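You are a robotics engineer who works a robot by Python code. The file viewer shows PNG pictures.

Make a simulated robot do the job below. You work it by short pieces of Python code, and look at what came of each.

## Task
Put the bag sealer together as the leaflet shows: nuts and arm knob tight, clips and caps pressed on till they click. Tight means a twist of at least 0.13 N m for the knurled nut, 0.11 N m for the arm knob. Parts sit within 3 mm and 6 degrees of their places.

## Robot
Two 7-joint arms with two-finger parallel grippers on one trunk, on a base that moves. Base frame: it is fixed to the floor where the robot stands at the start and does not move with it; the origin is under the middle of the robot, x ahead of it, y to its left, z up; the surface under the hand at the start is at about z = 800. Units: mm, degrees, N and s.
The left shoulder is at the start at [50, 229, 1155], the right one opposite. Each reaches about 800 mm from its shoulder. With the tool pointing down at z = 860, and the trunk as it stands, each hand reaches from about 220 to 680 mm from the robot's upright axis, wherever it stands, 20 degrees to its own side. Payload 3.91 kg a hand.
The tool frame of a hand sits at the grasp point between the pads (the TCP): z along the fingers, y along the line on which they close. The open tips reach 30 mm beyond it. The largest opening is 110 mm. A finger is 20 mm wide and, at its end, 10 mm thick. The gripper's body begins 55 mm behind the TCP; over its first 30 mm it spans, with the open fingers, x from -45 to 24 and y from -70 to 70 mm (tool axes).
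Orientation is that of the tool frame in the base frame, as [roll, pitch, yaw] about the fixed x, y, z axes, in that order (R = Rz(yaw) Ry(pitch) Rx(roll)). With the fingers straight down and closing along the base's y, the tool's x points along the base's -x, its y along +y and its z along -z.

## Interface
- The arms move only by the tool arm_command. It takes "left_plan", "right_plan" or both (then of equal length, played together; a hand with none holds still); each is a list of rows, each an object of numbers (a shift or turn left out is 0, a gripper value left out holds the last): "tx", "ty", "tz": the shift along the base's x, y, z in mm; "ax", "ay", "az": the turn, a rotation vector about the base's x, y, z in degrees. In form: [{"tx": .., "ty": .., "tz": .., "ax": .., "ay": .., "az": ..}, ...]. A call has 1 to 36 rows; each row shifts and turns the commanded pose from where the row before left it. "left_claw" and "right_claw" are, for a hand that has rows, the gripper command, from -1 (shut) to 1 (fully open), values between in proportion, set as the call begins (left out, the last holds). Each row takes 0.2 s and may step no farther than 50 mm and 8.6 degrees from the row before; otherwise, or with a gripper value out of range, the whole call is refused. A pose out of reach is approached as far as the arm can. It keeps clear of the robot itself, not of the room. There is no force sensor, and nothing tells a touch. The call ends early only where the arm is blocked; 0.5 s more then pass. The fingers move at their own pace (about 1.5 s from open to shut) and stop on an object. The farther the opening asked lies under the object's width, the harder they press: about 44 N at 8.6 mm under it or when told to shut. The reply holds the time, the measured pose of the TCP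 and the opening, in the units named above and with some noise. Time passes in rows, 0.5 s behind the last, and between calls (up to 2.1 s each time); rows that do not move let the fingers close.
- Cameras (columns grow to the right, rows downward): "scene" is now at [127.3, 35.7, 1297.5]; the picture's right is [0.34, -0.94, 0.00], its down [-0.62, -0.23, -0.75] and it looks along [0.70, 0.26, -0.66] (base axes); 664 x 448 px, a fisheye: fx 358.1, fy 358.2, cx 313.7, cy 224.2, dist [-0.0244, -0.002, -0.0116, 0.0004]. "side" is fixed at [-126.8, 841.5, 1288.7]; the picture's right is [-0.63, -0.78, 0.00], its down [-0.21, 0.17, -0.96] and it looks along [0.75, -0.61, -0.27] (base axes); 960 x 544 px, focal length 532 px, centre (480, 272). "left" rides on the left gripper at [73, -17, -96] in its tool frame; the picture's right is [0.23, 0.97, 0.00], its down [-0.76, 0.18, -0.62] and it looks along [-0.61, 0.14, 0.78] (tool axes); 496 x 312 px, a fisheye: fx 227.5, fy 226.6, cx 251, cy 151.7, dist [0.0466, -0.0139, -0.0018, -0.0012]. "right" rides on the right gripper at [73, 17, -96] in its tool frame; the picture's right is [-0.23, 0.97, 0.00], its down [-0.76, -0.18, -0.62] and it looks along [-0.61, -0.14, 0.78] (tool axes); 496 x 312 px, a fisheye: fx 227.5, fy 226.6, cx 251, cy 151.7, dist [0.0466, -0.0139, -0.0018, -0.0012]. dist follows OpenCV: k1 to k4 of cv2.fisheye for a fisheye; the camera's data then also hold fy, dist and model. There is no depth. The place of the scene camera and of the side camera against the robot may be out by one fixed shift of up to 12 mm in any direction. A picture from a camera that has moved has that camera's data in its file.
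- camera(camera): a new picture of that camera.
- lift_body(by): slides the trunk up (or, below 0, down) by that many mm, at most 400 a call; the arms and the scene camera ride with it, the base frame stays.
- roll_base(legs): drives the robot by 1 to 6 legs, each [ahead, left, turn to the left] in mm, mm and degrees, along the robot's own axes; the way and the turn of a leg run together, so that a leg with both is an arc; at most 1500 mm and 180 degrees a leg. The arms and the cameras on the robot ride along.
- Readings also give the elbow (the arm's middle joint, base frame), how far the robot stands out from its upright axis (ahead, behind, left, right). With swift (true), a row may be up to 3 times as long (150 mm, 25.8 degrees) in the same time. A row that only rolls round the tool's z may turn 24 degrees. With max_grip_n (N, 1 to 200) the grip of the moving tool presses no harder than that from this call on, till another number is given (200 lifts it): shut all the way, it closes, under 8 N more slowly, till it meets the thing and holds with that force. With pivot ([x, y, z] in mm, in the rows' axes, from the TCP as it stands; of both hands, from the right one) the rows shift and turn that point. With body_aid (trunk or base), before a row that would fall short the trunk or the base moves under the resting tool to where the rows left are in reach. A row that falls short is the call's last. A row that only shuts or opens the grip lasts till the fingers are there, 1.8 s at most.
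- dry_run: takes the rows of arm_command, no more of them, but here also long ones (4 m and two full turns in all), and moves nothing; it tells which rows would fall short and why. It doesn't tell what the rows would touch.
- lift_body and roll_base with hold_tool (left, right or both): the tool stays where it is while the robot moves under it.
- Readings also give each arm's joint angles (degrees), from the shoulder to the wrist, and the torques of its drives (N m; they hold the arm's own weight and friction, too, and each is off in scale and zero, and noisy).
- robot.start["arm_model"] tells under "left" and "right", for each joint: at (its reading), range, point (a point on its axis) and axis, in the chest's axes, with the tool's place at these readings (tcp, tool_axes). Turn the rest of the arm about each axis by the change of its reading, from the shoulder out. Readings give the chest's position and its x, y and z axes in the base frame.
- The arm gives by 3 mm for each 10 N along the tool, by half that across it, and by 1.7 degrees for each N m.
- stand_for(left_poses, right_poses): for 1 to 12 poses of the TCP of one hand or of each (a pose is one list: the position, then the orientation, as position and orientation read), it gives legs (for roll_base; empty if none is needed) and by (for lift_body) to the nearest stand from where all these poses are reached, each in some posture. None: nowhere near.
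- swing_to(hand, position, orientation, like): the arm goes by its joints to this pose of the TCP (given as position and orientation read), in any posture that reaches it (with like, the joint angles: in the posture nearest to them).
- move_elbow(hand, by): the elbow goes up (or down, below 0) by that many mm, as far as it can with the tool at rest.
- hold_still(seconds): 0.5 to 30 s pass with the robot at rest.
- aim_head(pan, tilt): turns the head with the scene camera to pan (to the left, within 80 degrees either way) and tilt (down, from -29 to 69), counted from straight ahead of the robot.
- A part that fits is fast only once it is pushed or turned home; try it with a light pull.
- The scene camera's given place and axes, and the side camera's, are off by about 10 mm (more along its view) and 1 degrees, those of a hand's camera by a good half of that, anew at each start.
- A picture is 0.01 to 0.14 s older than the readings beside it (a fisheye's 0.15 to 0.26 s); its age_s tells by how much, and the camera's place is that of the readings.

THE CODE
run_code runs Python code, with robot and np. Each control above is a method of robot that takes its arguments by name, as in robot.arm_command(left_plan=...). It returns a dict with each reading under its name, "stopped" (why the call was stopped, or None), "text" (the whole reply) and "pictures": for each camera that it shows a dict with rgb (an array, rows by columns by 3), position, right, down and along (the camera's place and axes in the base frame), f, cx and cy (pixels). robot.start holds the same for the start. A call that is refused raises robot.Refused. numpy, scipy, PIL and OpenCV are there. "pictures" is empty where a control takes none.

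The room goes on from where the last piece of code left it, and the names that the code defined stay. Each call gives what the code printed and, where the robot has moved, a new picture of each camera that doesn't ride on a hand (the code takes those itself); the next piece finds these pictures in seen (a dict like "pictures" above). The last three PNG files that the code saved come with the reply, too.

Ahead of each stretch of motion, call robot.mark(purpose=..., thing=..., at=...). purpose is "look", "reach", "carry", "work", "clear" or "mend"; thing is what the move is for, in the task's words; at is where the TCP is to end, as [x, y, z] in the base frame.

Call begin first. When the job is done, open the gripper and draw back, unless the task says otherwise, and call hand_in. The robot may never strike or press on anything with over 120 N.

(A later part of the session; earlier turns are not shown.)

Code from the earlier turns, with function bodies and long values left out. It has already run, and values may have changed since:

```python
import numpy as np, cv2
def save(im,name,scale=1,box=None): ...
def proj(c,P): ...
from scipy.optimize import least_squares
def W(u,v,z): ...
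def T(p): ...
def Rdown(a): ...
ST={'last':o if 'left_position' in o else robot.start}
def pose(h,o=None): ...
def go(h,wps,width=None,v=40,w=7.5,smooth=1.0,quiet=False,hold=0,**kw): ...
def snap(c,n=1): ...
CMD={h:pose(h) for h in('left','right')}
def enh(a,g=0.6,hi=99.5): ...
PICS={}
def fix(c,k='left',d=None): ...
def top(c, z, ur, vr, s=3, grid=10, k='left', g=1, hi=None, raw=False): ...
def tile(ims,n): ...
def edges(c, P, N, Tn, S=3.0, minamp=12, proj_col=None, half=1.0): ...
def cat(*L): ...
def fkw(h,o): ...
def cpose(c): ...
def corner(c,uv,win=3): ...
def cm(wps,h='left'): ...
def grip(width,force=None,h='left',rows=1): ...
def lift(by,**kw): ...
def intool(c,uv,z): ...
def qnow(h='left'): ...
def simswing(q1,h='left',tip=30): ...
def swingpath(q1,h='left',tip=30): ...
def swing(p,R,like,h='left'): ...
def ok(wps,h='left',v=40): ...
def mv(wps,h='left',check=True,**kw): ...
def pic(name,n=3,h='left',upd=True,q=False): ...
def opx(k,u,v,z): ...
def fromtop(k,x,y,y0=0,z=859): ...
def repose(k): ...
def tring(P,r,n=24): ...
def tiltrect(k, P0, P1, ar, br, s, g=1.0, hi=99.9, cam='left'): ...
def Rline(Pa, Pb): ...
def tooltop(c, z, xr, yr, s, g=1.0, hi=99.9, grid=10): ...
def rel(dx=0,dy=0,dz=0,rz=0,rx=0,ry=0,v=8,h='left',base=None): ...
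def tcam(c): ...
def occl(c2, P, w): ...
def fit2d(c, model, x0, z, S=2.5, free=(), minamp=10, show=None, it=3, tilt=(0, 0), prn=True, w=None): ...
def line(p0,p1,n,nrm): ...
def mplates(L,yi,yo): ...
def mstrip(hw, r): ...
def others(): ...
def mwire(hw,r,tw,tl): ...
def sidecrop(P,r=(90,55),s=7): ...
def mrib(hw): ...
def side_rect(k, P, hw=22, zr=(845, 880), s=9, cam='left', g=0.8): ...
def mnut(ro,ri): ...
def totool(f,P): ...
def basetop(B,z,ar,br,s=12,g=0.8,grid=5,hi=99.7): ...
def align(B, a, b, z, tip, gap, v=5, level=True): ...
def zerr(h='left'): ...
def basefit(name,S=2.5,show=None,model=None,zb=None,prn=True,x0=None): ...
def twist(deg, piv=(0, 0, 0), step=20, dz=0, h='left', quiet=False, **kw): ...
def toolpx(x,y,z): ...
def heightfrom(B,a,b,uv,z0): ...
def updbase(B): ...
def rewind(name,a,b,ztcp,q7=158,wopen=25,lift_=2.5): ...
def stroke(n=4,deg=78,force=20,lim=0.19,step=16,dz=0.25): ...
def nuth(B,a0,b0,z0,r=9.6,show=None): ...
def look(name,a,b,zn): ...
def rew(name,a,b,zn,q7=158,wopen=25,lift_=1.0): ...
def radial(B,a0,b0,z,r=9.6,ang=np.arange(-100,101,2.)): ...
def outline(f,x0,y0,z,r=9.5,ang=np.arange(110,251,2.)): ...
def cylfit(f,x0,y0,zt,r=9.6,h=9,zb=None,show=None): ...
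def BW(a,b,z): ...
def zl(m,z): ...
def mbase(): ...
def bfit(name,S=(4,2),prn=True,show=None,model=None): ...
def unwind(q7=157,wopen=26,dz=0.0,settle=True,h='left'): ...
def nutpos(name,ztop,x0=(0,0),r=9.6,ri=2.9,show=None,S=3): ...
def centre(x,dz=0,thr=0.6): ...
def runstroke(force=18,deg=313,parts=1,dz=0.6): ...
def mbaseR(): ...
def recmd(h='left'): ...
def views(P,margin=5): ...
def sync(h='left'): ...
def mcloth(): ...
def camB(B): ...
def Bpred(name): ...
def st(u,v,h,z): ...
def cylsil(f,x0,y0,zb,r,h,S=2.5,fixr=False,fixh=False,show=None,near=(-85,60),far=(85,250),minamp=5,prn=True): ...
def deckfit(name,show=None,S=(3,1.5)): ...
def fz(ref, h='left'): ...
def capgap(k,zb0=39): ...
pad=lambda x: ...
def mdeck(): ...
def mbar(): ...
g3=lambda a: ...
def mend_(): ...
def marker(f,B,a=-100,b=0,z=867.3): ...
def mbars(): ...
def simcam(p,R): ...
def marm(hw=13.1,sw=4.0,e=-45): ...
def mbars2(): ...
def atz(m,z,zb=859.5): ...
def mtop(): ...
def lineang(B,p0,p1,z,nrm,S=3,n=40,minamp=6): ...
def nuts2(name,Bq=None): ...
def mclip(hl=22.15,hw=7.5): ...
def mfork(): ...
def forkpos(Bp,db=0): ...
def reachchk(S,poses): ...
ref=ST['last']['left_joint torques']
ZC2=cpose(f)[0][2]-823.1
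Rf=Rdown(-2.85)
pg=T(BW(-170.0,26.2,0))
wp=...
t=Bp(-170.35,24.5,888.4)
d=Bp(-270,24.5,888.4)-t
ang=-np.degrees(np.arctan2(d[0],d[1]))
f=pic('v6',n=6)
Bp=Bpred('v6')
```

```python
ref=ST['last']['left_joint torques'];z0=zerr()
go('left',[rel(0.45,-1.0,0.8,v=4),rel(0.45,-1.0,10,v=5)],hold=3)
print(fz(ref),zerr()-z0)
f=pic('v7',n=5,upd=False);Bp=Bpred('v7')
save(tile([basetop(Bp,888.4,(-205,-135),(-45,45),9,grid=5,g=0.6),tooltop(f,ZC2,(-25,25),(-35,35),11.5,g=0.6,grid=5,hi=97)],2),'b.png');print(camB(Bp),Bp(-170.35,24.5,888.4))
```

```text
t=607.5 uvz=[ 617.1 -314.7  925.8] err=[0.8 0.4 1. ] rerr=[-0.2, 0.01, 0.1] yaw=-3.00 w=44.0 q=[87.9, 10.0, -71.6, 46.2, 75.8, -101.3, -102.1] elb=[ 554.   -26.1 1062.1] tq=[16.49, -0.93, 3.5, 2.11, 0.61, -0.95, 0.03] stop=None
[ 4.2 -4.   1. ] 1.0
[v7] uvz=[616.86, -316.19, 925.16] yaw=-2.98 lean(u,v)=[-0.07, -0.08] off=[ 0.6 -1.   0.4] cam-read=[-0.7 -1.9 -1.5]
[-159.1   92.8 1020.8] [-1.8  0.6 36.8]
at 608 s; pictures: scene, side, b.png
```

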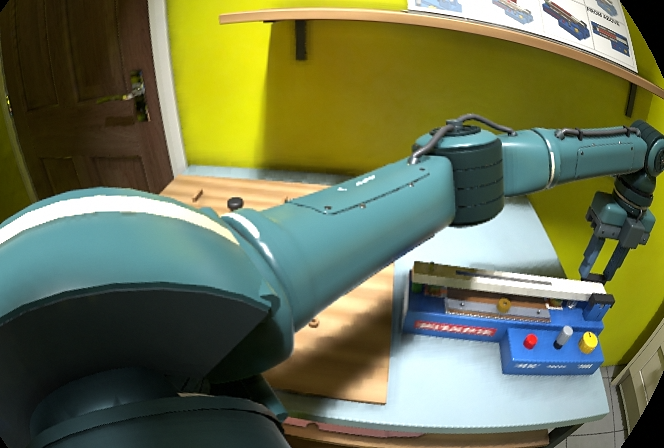

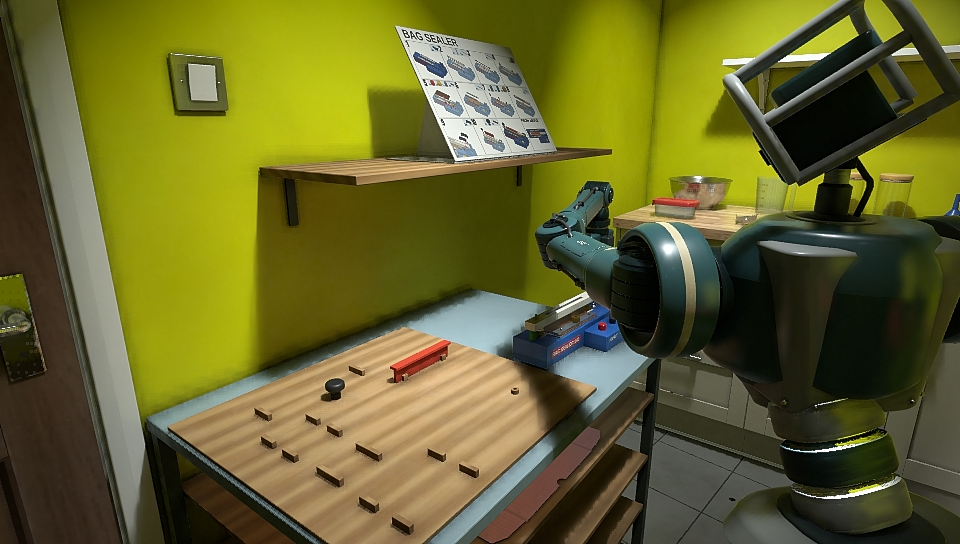

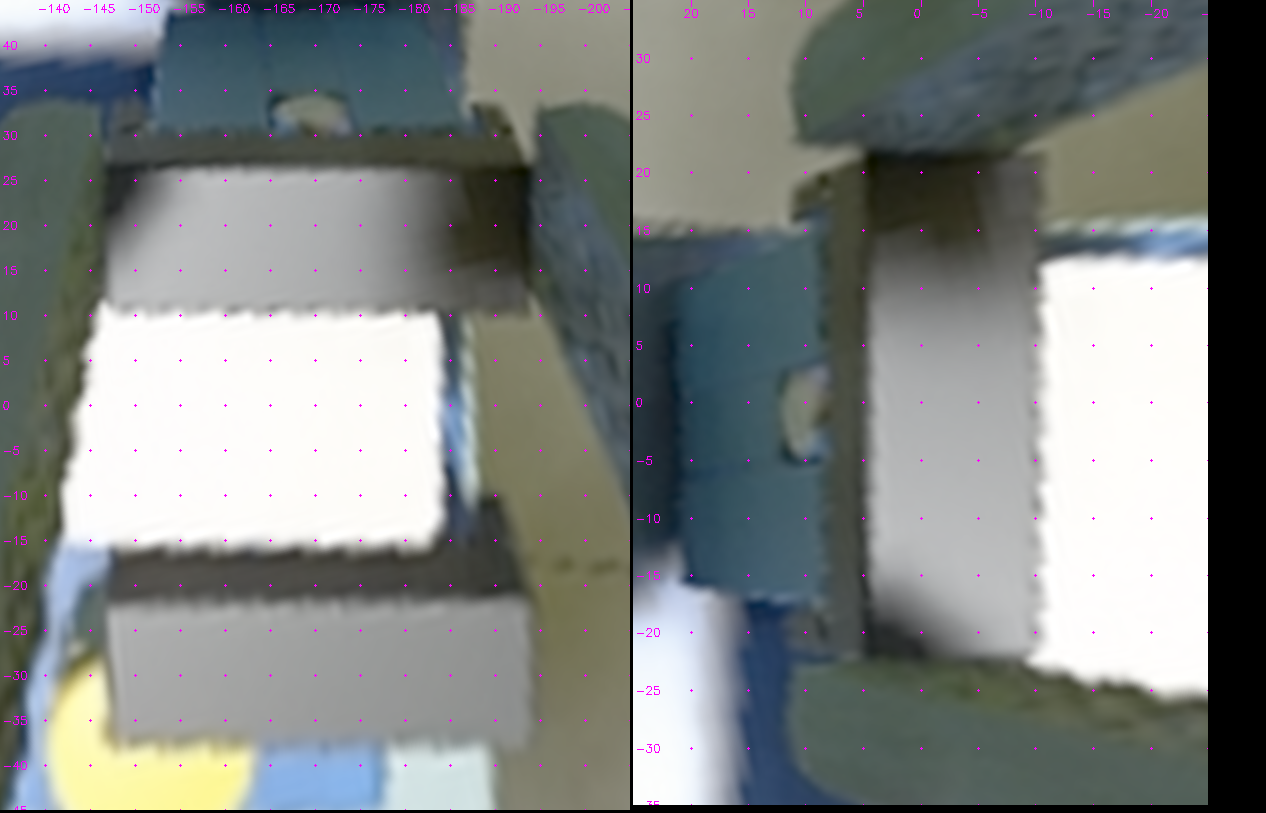

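```python
robot.mark(purpose='work',thing='black clip',at=[float(x) for x in W(617.3,-315,924.5)])
base=(CMD['left'][0].copy(),CMD['left'][1].copy())
go('left',[rel(0.5,0.5,1.5,v=3),rel(0.45,0.1,14,v=5)],hold=2,width=0,max_grip_n=40)
print(fz(ref),zerr()-z0)
f=pic('v8',n=5,upd=False);Bp=Bpred('v8')
save(tile([basetop(Bp,888.4,(-205,-135),(-45,45),9,grid=5,g=0.6),tooltop(f,ZC2,(-25,25),(-35,35),11.5,g=0.6,grid=5,hi=97)],2),'b.png');print(camB(Bp),Bp(-170.35,24.5,888.4))
```

```text
t=609.0 uvz=[ 617.  -314.6  925.3] err=[ 0.3  0.7 14.5] rerr=[-0.51, -0.17, -0.0] yaw=-3.10 w=43.8 q=[88.9, 10.2, -74.0, 45.9, 78.1, -100.0, -102.3] elb=[ 549.9  -25.  1060.9] tq=[4.24, -0.31, -0.04, 0.53, 0.2, 0.63, 0.07] stop=None
[ 0.3  3.8 23.6] 14.5
[v8] uvz=[617.87, -315.98, 924.44] yaw=-3.06 lean(u,v)=[0.26, -0.47] off=[ 1.2 -0.7 13.6] cam-read=[ 1.4 -1.7 -1.9]
[-158.3   93.3 1020.4] [-3.   0.7 36. ]
at 609 s; pictures: scene, side, b.png
```

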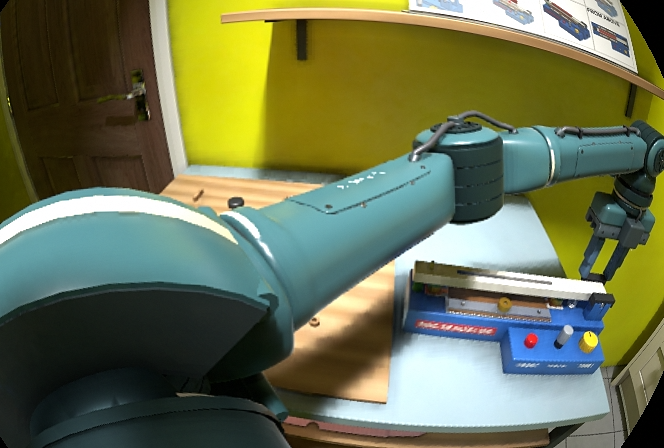

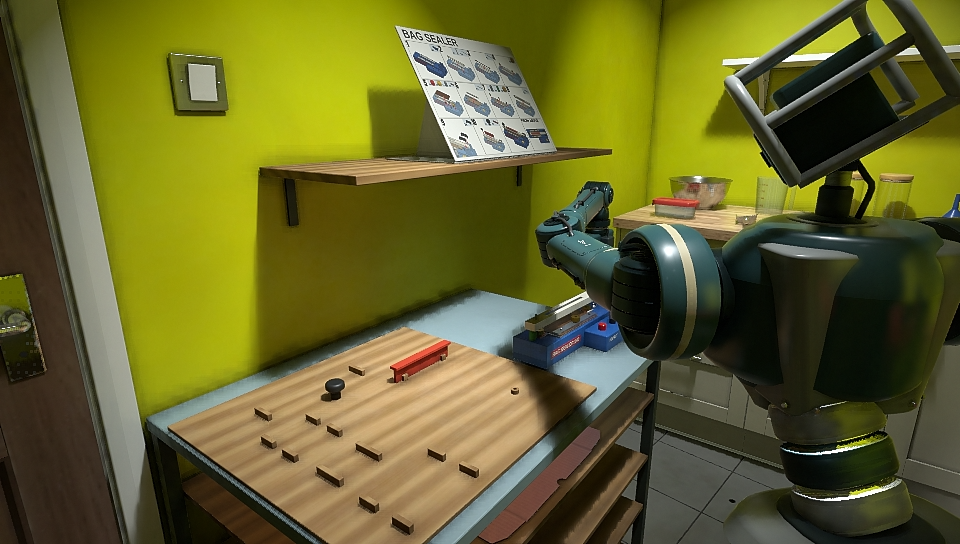

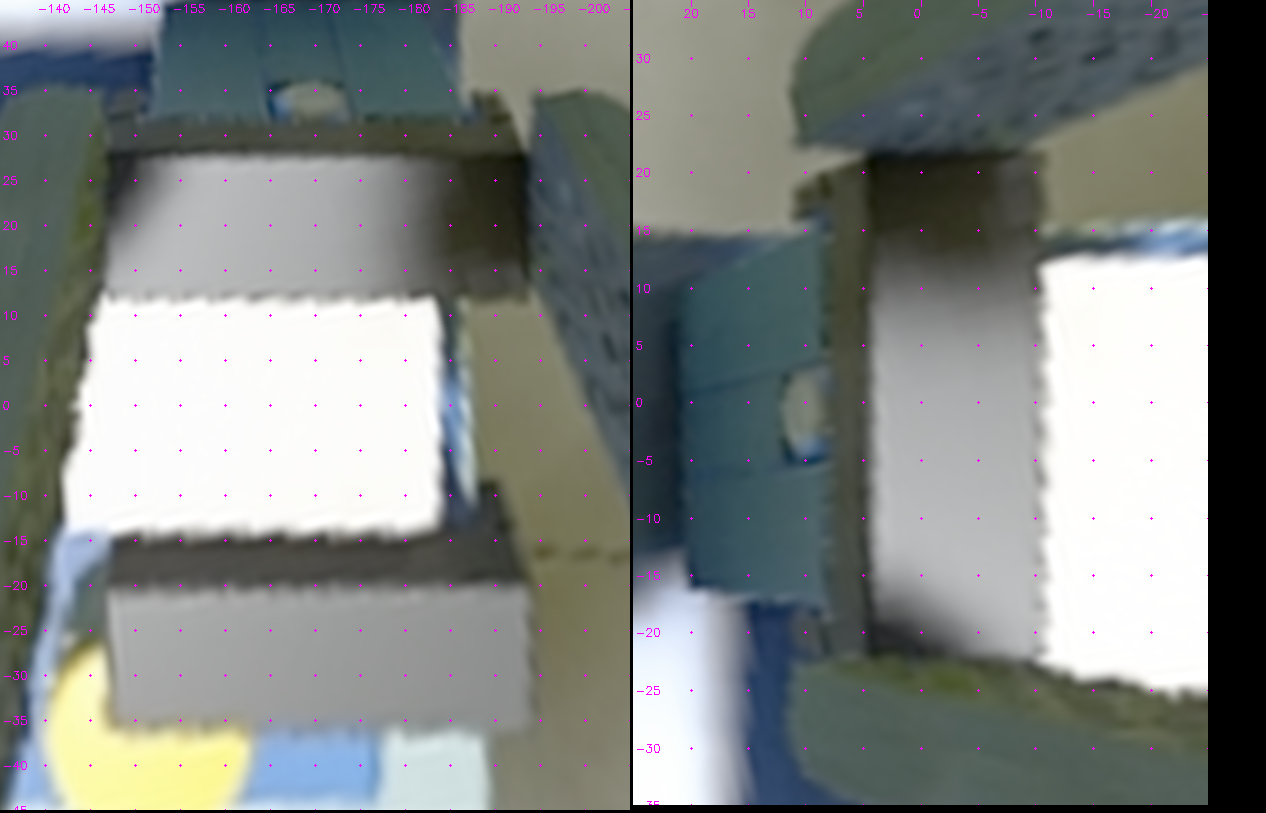

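```python
go('left',[rel(0.6,0.65,0.5,base=base,v=8),rel(0.6,0.7,-2.6,base=base,v=3)],hold=3)
print(fz(ref),zerr()-z0)
f=pic('v9',n=5,upd=False)
save(tooltop(f,ZC2,(-25,25),(-35,35),11.5,g=0.6,grid=5,hi=97),'b.png')
```

```text
t=610.5 uvz=[ 617.2 -314.8  925.3] err=[ 0.3  1.2 -2.1] rerr=[-0.3, 0.02, -0.0] yaw=-3.10 w=43.8 q=[89.0, 10.3, -73.8, 46.2, 78.1, -100.5, -102.0] elb=[ 552.8  -29.9 1061.4] tq=[21.14, 1.23, 4.61, 0.95, -0.62, 0.07, 0.03] stop=None
[-3.2  0.2 -5. ] -2.1000000000000227
[v9] uvz=[617.39, -315.92, 925.54] yaw=-3.04 lean(u,v)=[-0.17, -0.29] off=[ 0.6  0.  -1.9] cam-read=[ 0.1 -1.3  0.3]
at 611 s; pictures: scene, side, b.png
```

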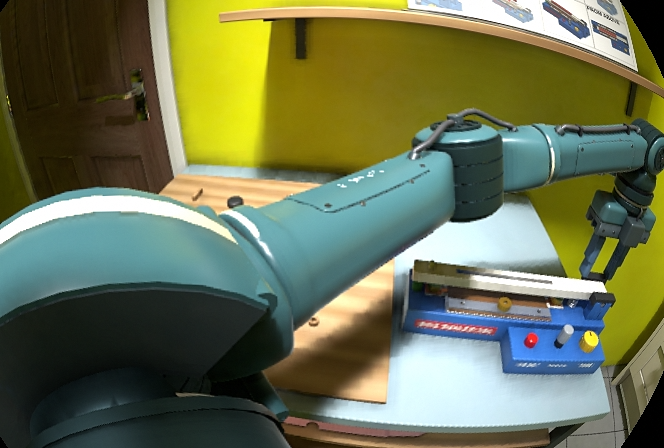

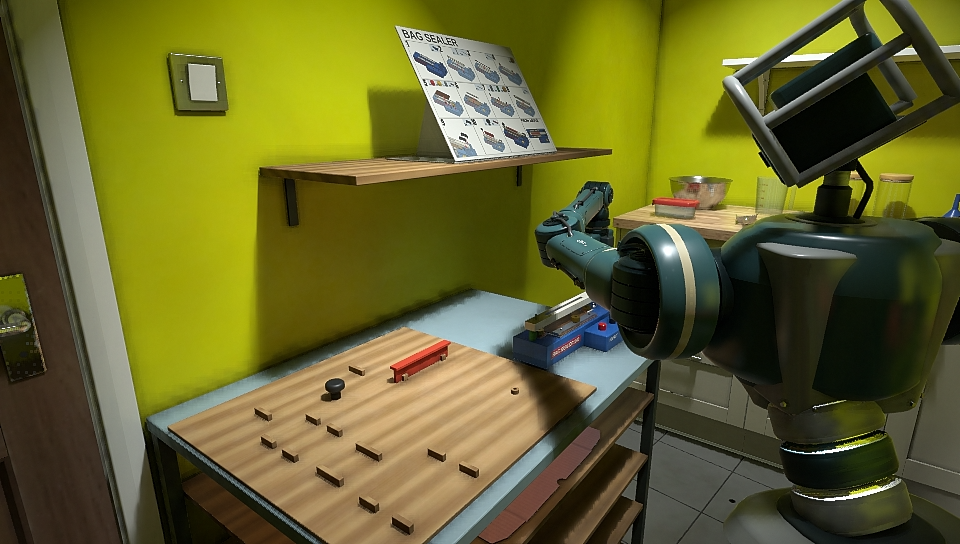

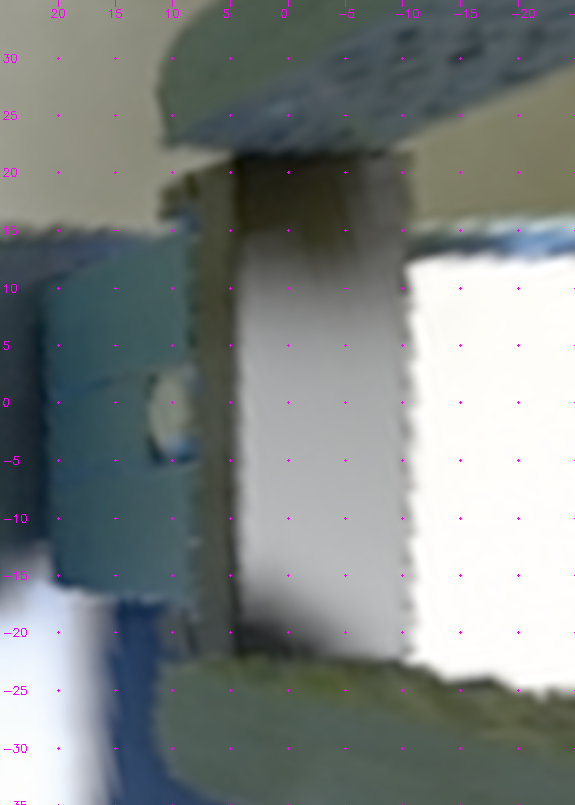

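```python
ims=[]
vs=views(W(800,328,830));print(vs[:10])
for _,k,_,_ in vs[:8]:
    c=fix(PICS[k]);uv=proj(c,W(800,328,828))[0].astype(int);a=np.pad(c['rgb'],((80,80),(80,80),(0,0)))[uv[1]+35:uv[1]+125,uv[0]+35:uv[0]+125]
    a=cv2.resize(enh(a,0.5),None,fx=4,fy=4,interpolation=cv2.INTER_CUBIC);cv2.putText(a,k,(5,20),0,0.7,(255,0,255),2);ims.append(a)
save(tile(ims,4),'a.png')
sd=snap('side',6);save(enh(sd['rgb'],0.7),'b.png',scale=8,box=(310,330,470,410))
ims=[]
for P in(W(759,72,835),W(759,218,835)):
  vs=views(P);print(vs[:8])
  for _,k,_,_ in vs[:4]:
    c=fix(PICS[k]);uv=proj(c,P)[0].astype(int);a=np.pad(c['rgb'],((80,80),(80,80),(0,0)))[uv[1]+35:uv[1]+125,uv[0]+35:uv[0]+125]
    a=cv2.resize(enh(a,0.7),None,fx=4,fy=4,interpolation=cv2.INTER_CUBIC);cv2.putText(a,k,(5,20),0,0.7,(255,0,255),2);ims.append(a)
save(tile(ims,4),'c.png')
```

```text
[(169, 'j1', 51, [847.0, 423.0, 962.0]), (178, 'r2', 36, [657.0, 333.0, 936.0]), (180, 'r3', 36, [655.0, 333.0, 936.0]), (183, 'h1', 49, [742.0, 433.0, 968.0]), (194, 'r4', 42, [657.0, 333.0, 960.0]), (195, 'i1', 44, [934.0, 372.0, 965.0]), (229, 's4', 27, [598.0, 350.0, 935.0]), (238, 's3', 28, [596.0, 375.0, 942.0]), (240, 'g1', 32, [802.0, 126.0, 959.0]), (250, 's5', 35, [596.0, 350.0, 973.0])]
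[(139, 'o2', 51, [843.0, 96.0, 942.0]), (141, 'o1', 51, [844.0, 98.0, 945.0]), (216, 'r1', 44, [694.0, 213.0, 985.0]), (223, 'm6', 43, [598.0, 46.0, 987.0]), (223, 'm7', 43, [598.0, 45.0, 987.0]), (230, 'm5', 45, [599.0, 46.0, 998.0]), (233, 'm4', 46, [599.0, 47.0, 1002.0]), (245, 'm3', 48, [597.0, 44.0, 1017.0])]
[(127, 'w2', 55, [793.0, 283.0, 938.0]), (142, 'w3', 59, [791.0, 283.0, 957.0]), (180, 'w1', 61, [790.0, 301.0, 992.0]), (198, 'r4', 39, [657.0, 333.0, 960.0]), (242, 'v0', 45, [589.0, 234.0, 1007.0]), (251, 's5', 33, [596.0, 350.0, 973.0]), (273, 'k0', 38, [551.0, 269.0, 1004.0]), (353, 'f1', 47, [534.0, 135.0, 1094.0])]
at 611 s; pictures: a.png, b.png, c.png
```

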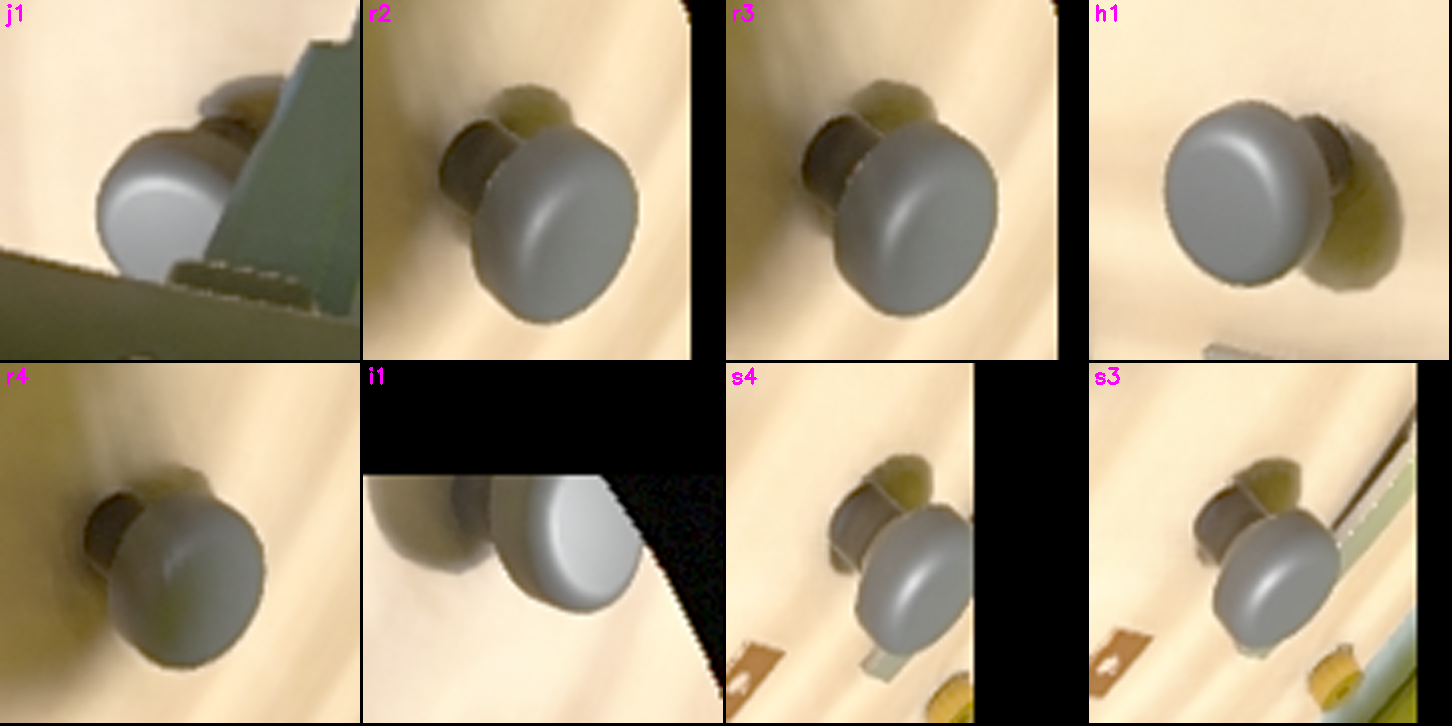

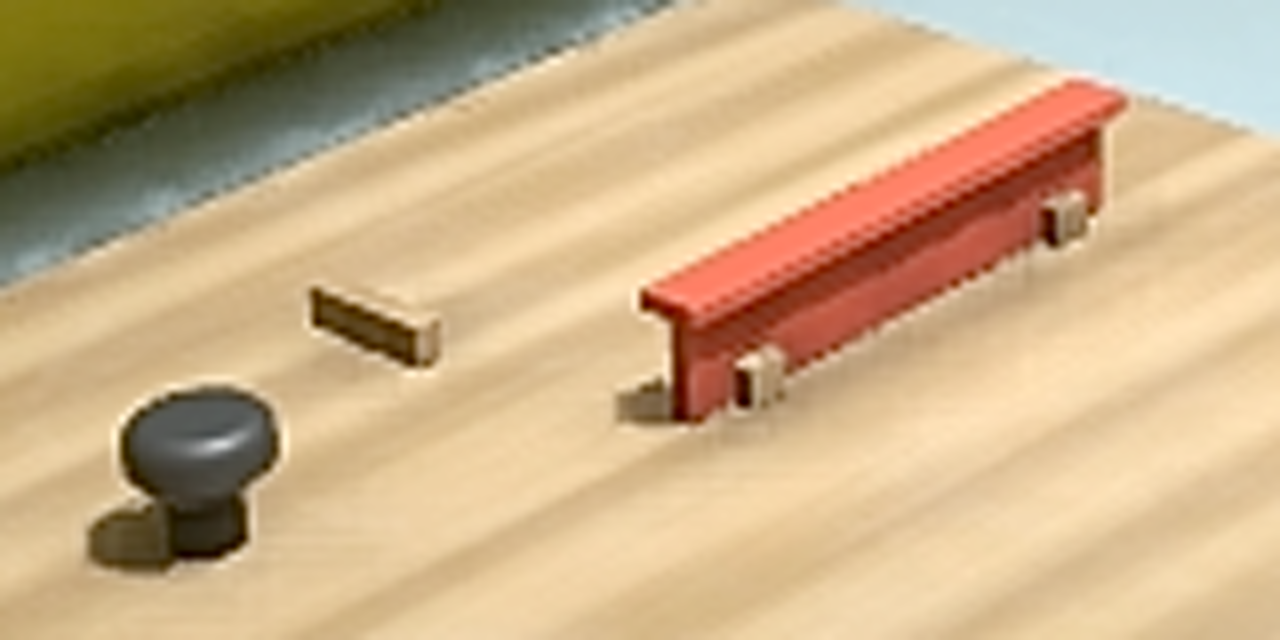

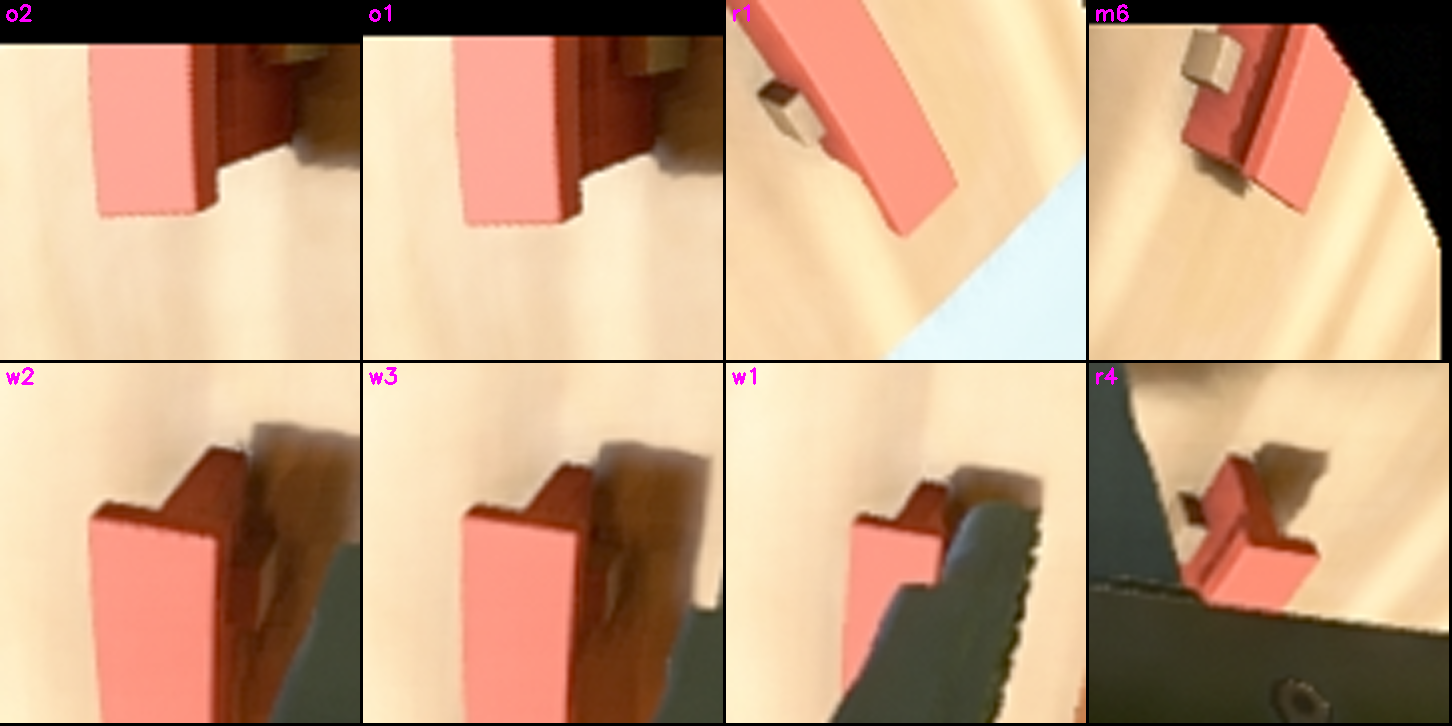

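```python
ims=[]
for z in(808.3,835,842):
    for k in('r2','h1','s3','r4'): ims.append(top(PICS[k],z,(765,845),(285,365),4.3,10,g=0.6,hi=99))
save(tile(ims,4),'a.png')
ims=[]
for z in(808.3,842):
    for k,vr in(('o1',(45,105)),('m6',(45,105)),('r1',(45,105)),('w2',(185,245)),('r4',(185,245))): ims.append(top(PICS[k],z,(720,800),vr,4.6,10,g=0.8,hi=99))
save(tile(ims,5),'b.png')
vs=views(BW(110,0,900));print(vs[:10])
vs=views(W(667,406,830));print(vs[:10])
```

```text
[(83, 's8', 79, [589.0, -35.0, 982.0]), (102, 'w4', 82, [591.0, -34.0, 1001.0]), (102, 'w5', 82, [591.0, -33.0, 1001.0]), (108, 'n6', 55, [566.0, 13.0, 989.0]), (110, 'c3', 55, [556.0, 4.0, 990.0]), (113, 'c10', 49, [555.0, -91.0, 985.0]), (113, 'c8', 48, [566.0, -100.0, 984.0]), (113, 'c9', 48, [566.0, -100.0, 984.0]), (113, 'n9', 51, [643.0, -94.0, 988.0]), (113, 's6', 83, [591.0, -35.0, 1012.0])]
[(155, 's2', 58, [593.0, 440.0, 962.0]), (219, 'd1', 35, [505.0, 329.0, 957.0]), (223, 's1', 70, [599.0, 444.0, 1039.0]), (225, 'm2', 30, [497.0, 500.0, 943.0]), (226, 'm1', 30, [494.0, 497.0, 943.0]), (301, 'i1', 27, [934.0, 372.0, 965.0]), (385, 'e2', 18, [577.0, 51.0, 947.0]), (387, 'e1', 20, [575.0, 54.0, 962.0]), (388, 'f2', 28, [494.0, 109.0, 1010.0]), (407, 'f6', 33, [491.0, 111.0, 1049.0])]
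at 611 s; pictures: a.png, b.png
```

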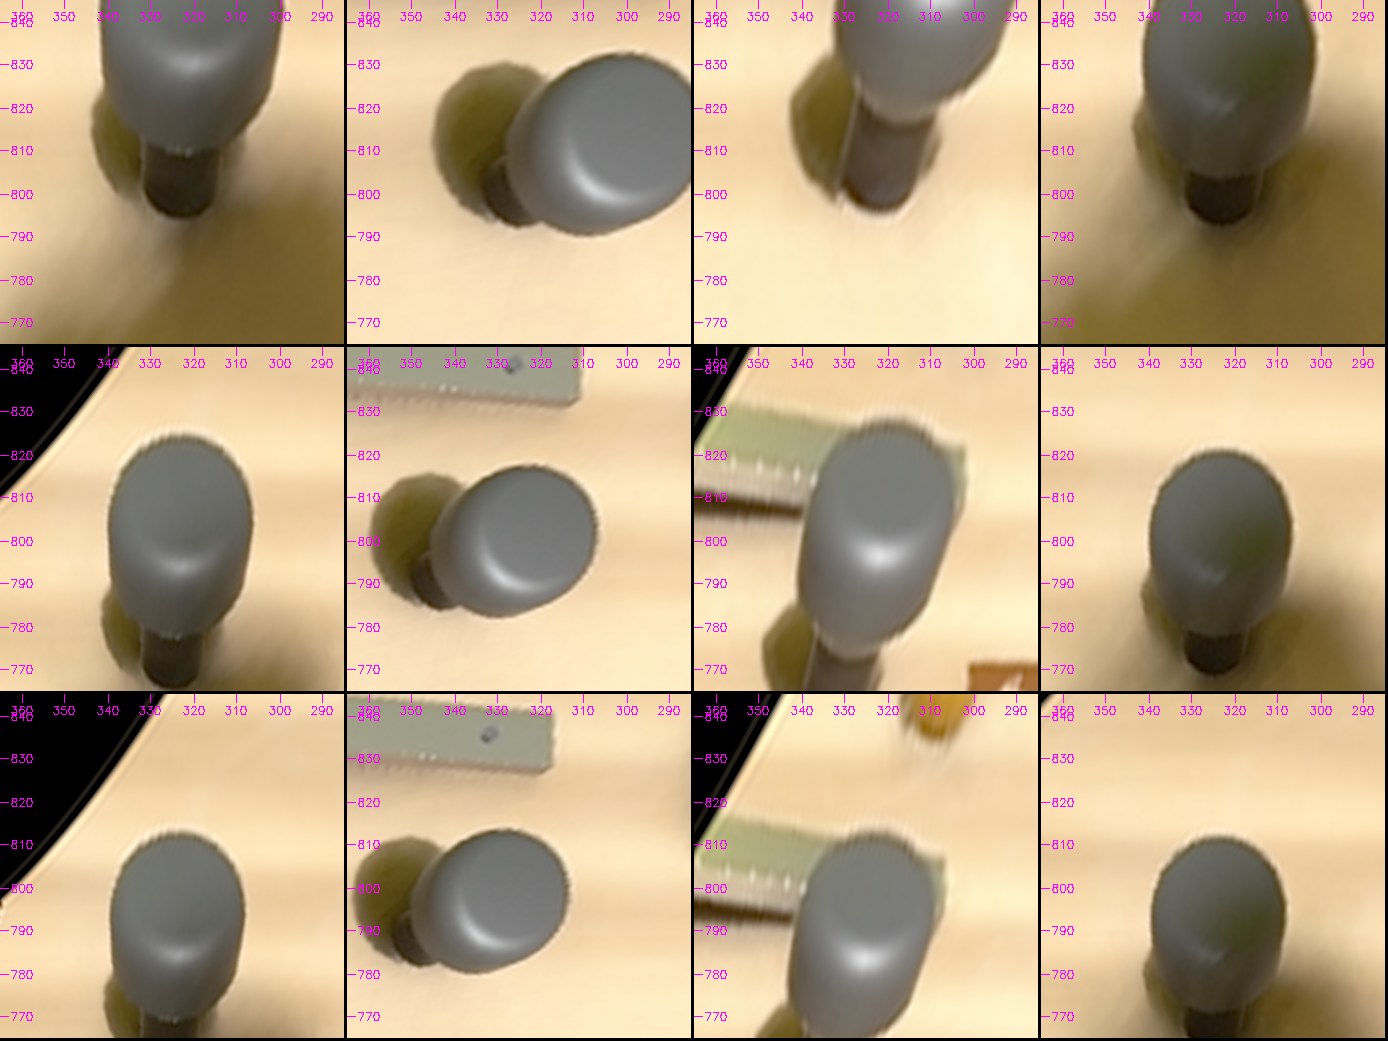

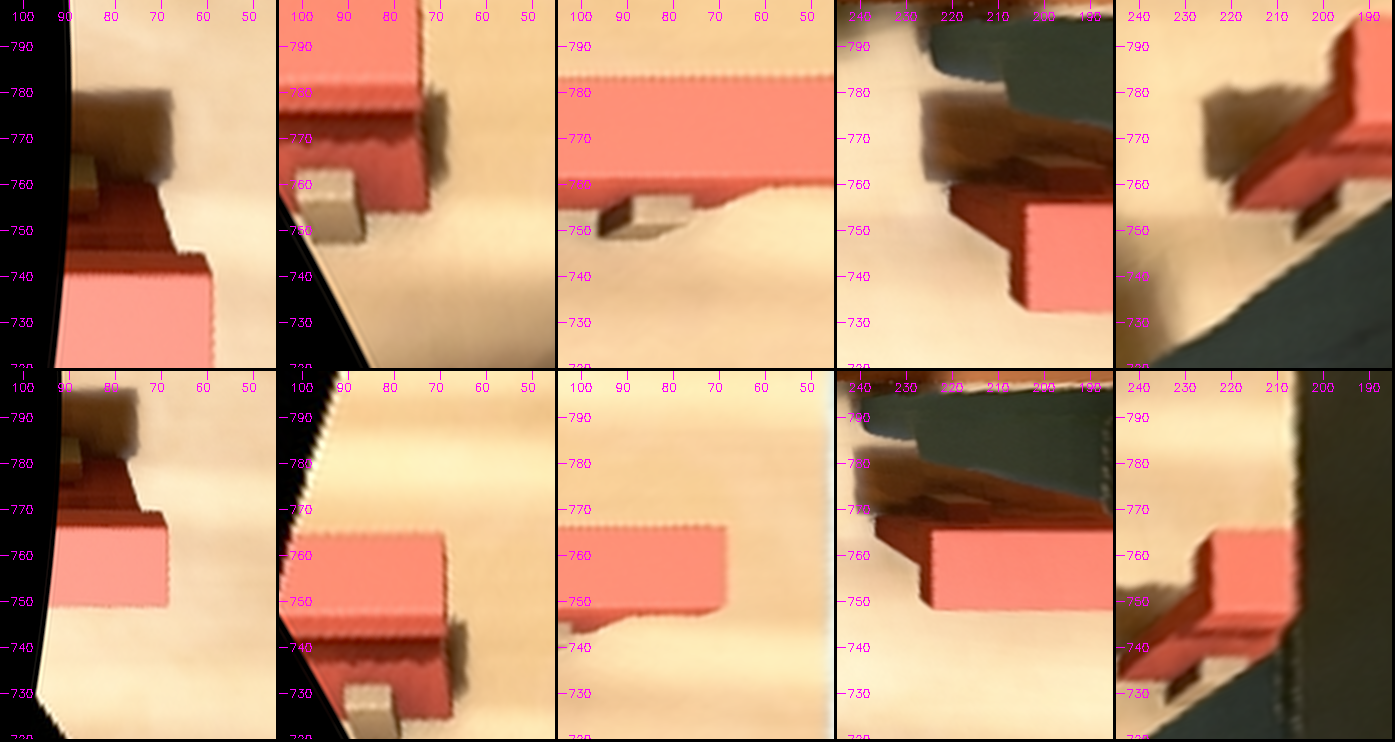

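```python
ims=[]
for z in(824.2,838):
    for k in('s2','s1','d1','m1'): ims.append(top(PICS[k],z,(645,700),(375,440),5.3,10,g=1.6,hi=100))
save(tile(ims,4),'a.png')
sc=snap('scene',6);save(enh(sc['rgb'],1.3,100),'c.png',scale=10,box=(400,245,480,305))
```

```text
at 611 s; pictures: a.png, c.png
```

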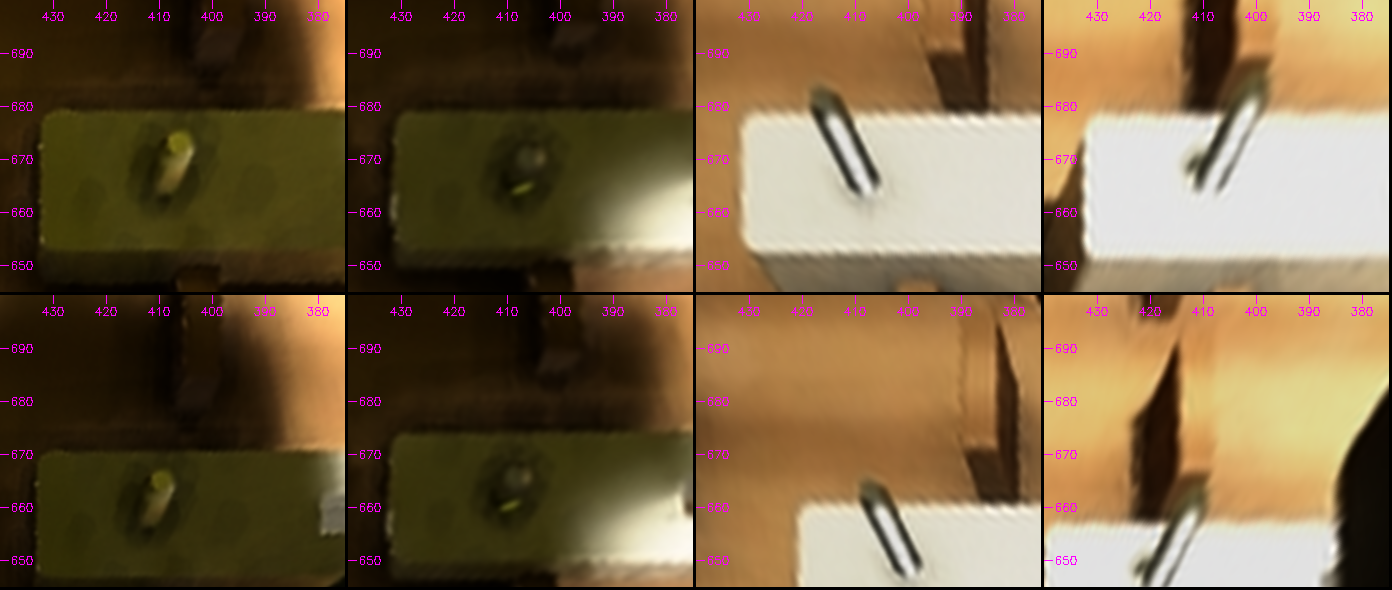

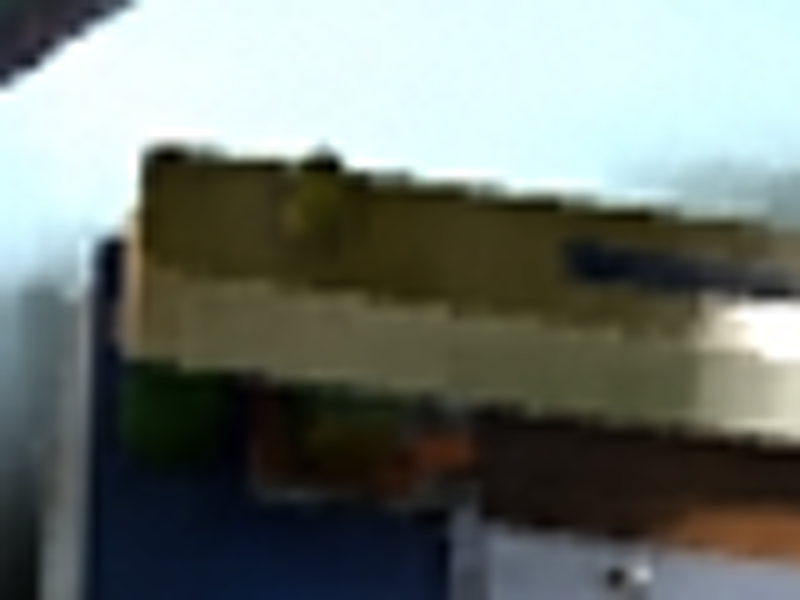

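```python
go('left',[rel(0.2,0.7,-0.3,base=base,v=3)],quiet=True)
robot.mark(purpose='clear',thing='black clip',at=[float(x) for x in W(617,-315,940)])
go('left',[],width=55,hold=2,quiet=True)
f0=pic('v10',n=5,upd=False,q=True)
sync();p0=T(pose('left')[0])
robot.mark(purpose='reach',thing='arm knob',at=[float(x) for x in W(802,323,854)])
wp=[(W(p0[0],p0[1],938),None,14),(W(660,-220,940),Rdown(15),40),(W(680,10,915),Rdown(58),45),(W(715,220,895),Rdown(98),45),(W(795,315,884),Rdown(120),35),(W(802,323,876),Rdown(122),18),(W(802,323,854.5),Rdown(122),12)]
mv(wp,hold=3,width=50,w=8.3)
f=pic('x1',n=5);zt=cpose(f)[0][2]-808.3
save(tile([enh(f0['rgb'],0.7),enh(f['rgb'],0.6)],1),'a.png',scale=2)
save(tile([tooltop(f,zt-25,(-30,35),(-30,30),9,g=0.6,grid=5,hi=97),tooltop(f,zt-31.5,(-30,35),(-30,30),9,g=0.6,grid=5,hi=97)],2),'b.png');print(zt)
```

```text
t=616.8 uvz=[802.5 323.  853.9] err=[ 0.8 -0.8 -0.4] rerr=[-0.08, -0.05, -0.1] yaw=121.90 w=49.8 q=[64.0, 100.2, -74.2, 74.0, 97.1, -81.7, -37.7] elb=[ 517.3  403.5 1085. ] tq=[3.79, 9.91, 5.31, -0.45, -0.03, -0.05, 0.02] stop=None
[x1] uvz=[803.58, 321.48, 854.17] yaw=122.00 lean(u,v)=[0.13, -0.13] off=[ 1.9 -2.3 -0.1] cam-read=[ 1.9 -2.   0.3]
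45.870712524974465
at 617 s; pictures: scene, side, a.png, b.png
```

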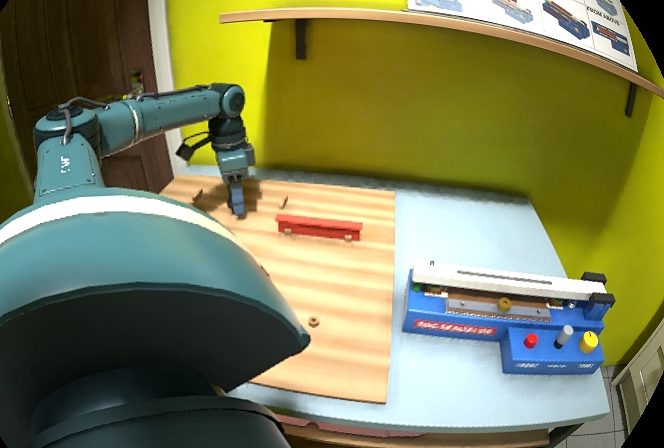

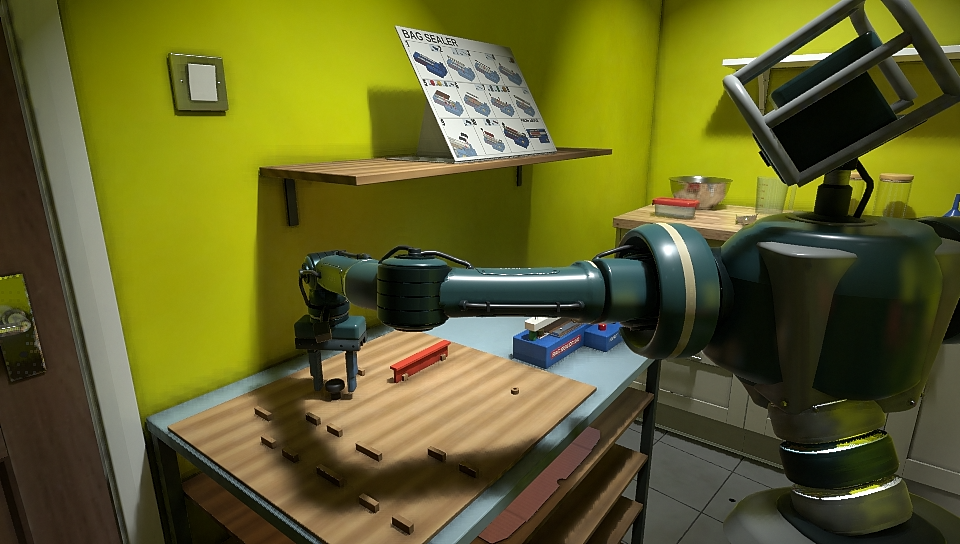

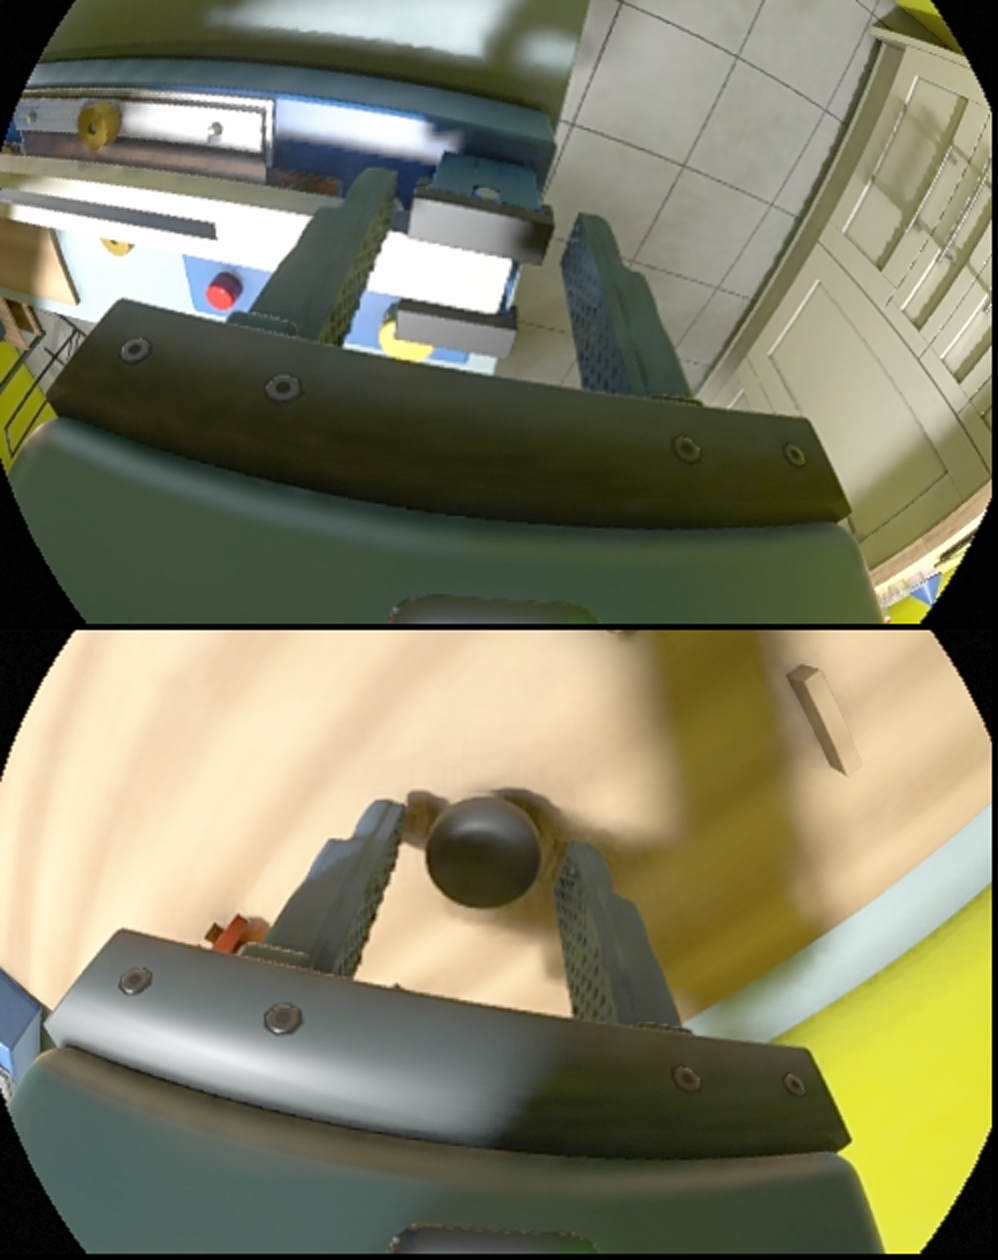

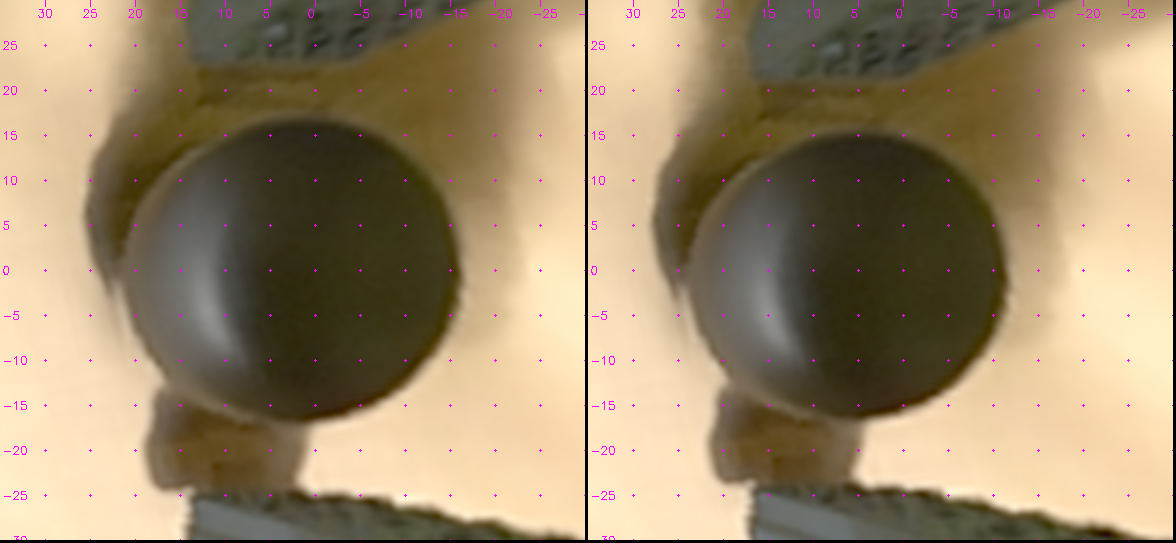

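```python
def knobsil(c,ctr,pp,n=48):
    # pp: R1,z1,rho1,R2,z2,rho2 (heights above the knob's foot); returns 3D contour points + outward normals
    R1,z1,r1,R2,z2,r2=pp;th=np.linspace(-np.pi/2,np.pi/2,25)
    prof=np.r_[np.c_[R1+r1*np.cos(th),z1+r1*np.sin(th)],np.c_[R2+r2*np.cos(th),z2+r2*np.sin(th)]]
    cam=c['position'];H=cam[2]-ctr[2];d=ctr[:2]-cam[:2];s=(H-25)/(H-prof[:,1])
    a=np.linspace(0,2*np.pi,n,endpoint=False);N=np.c_[np.cos(a),np.sin(a)]
    sup=(N@d)[:,None]*s[None]+(prof[:,0]*s)[None];j=sup.argmax(1)
    P=cam[:2]+(d[None]+N*prof[j,0][:,None])*s[j][:,None]
    N3=np.c_[N,np.zeros(n)];return np.c_[P,np.full(n,ctr[2]+25)],N3,np.c_[-N[:,1],N[:,0],np.zeros(n)]
def stemsil(c,ctr,rs):
    d=ctr[:2]-c['position'][:2];a0=np.arctan2(-d[1],-d[0]);a=a0+np.radians(np.linspace(-80,80,11));N=np.c_[np.cos(a),np.sin(a),0*a]
    return ctr+rs*N,N,np.c_[-N[:,1],N[:,0],0*a]
KV={'r2':(802.8,323),'r4':(801.3,323),'h1':(801,324),'s3':(804,322),'r3':(802,323),'x1':(802.5,323)}
cams={k:fix(PICS[k]) for k in KV}
x=np.r_[[11.5,26,5.5,9,20,5,8.3],np.array(list(KV.values())).ravel()]
def allpts(x):
    out={}
    for i,k in enumerate(KV):
        ctr=W(x[7+2*i],x[8+2*i],808.3);m=knobsil(cams[k],ctr,x[:6])
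        if k not in('x1','h1'): m=cat(m,stemsil(cams[k],ctr,x[6]))
        out[k]=m
    return out
x0=x.copy()
for it in range(5):
    E={k:edges(cams[k],*m,4 if it<2 else 1.5,6) for k,m in allpts(x).items()}
    def res(y):
        A=allpts(y);return np.concatenate([((proj(cams[k],A[k][0])-E[k][0])*E[k][1]).sum(1)[E[k][2]]/0.25 for k in A]+[(y[:7]-x0[:7])/4,(y[7:]-x0[7:])/1.5])
    s=least_squares(res,x,loss='cauchy',diff_step=1e-5);x=s.x
print(x.round(2),np.median(np.abs(s.fun))*.25)
KP=x[:6].copy();p,R=cpose(PICS['x1']);print('axis in tool',R.T@(W(x[-2],x[-1],808.3)-p))
ims=[]
for k,m in allpts(x).items():
    c=cams[k];uv=proj(c,m[0]);o=uv.mean(0).astype(int);a=np.pad(c['rgb'],((80,80),(80,80),(0,0)))[o[1]+35:o[1]+125,o[0]+35:o[0]+125]
    a=cv2.resize(enh(a,0.5),None,fx=5,fy=5,interpolation=cv2.INTER_CUBIC)
    for q in uv: cv2.circle(a,(int((q[0]-o[0]+45.5)*5),int((q[1]-o[1]+45.5)*5)),1,(255,0,0),-1)
    ims.append(a)
save(tile(ims,3),'a.png')
```

```text
[ 10.5  26.5   6.2  13.   21.6   3.9   8.5 802.6 323.1 801.  323.3 800.4 325.3 803.7 322.3 800.9 323.3 801.8 323.7] 0.1270004733855088
axis in tool [ 3.  -0.4 45.9]
at 617 s; pictures: a.png
```

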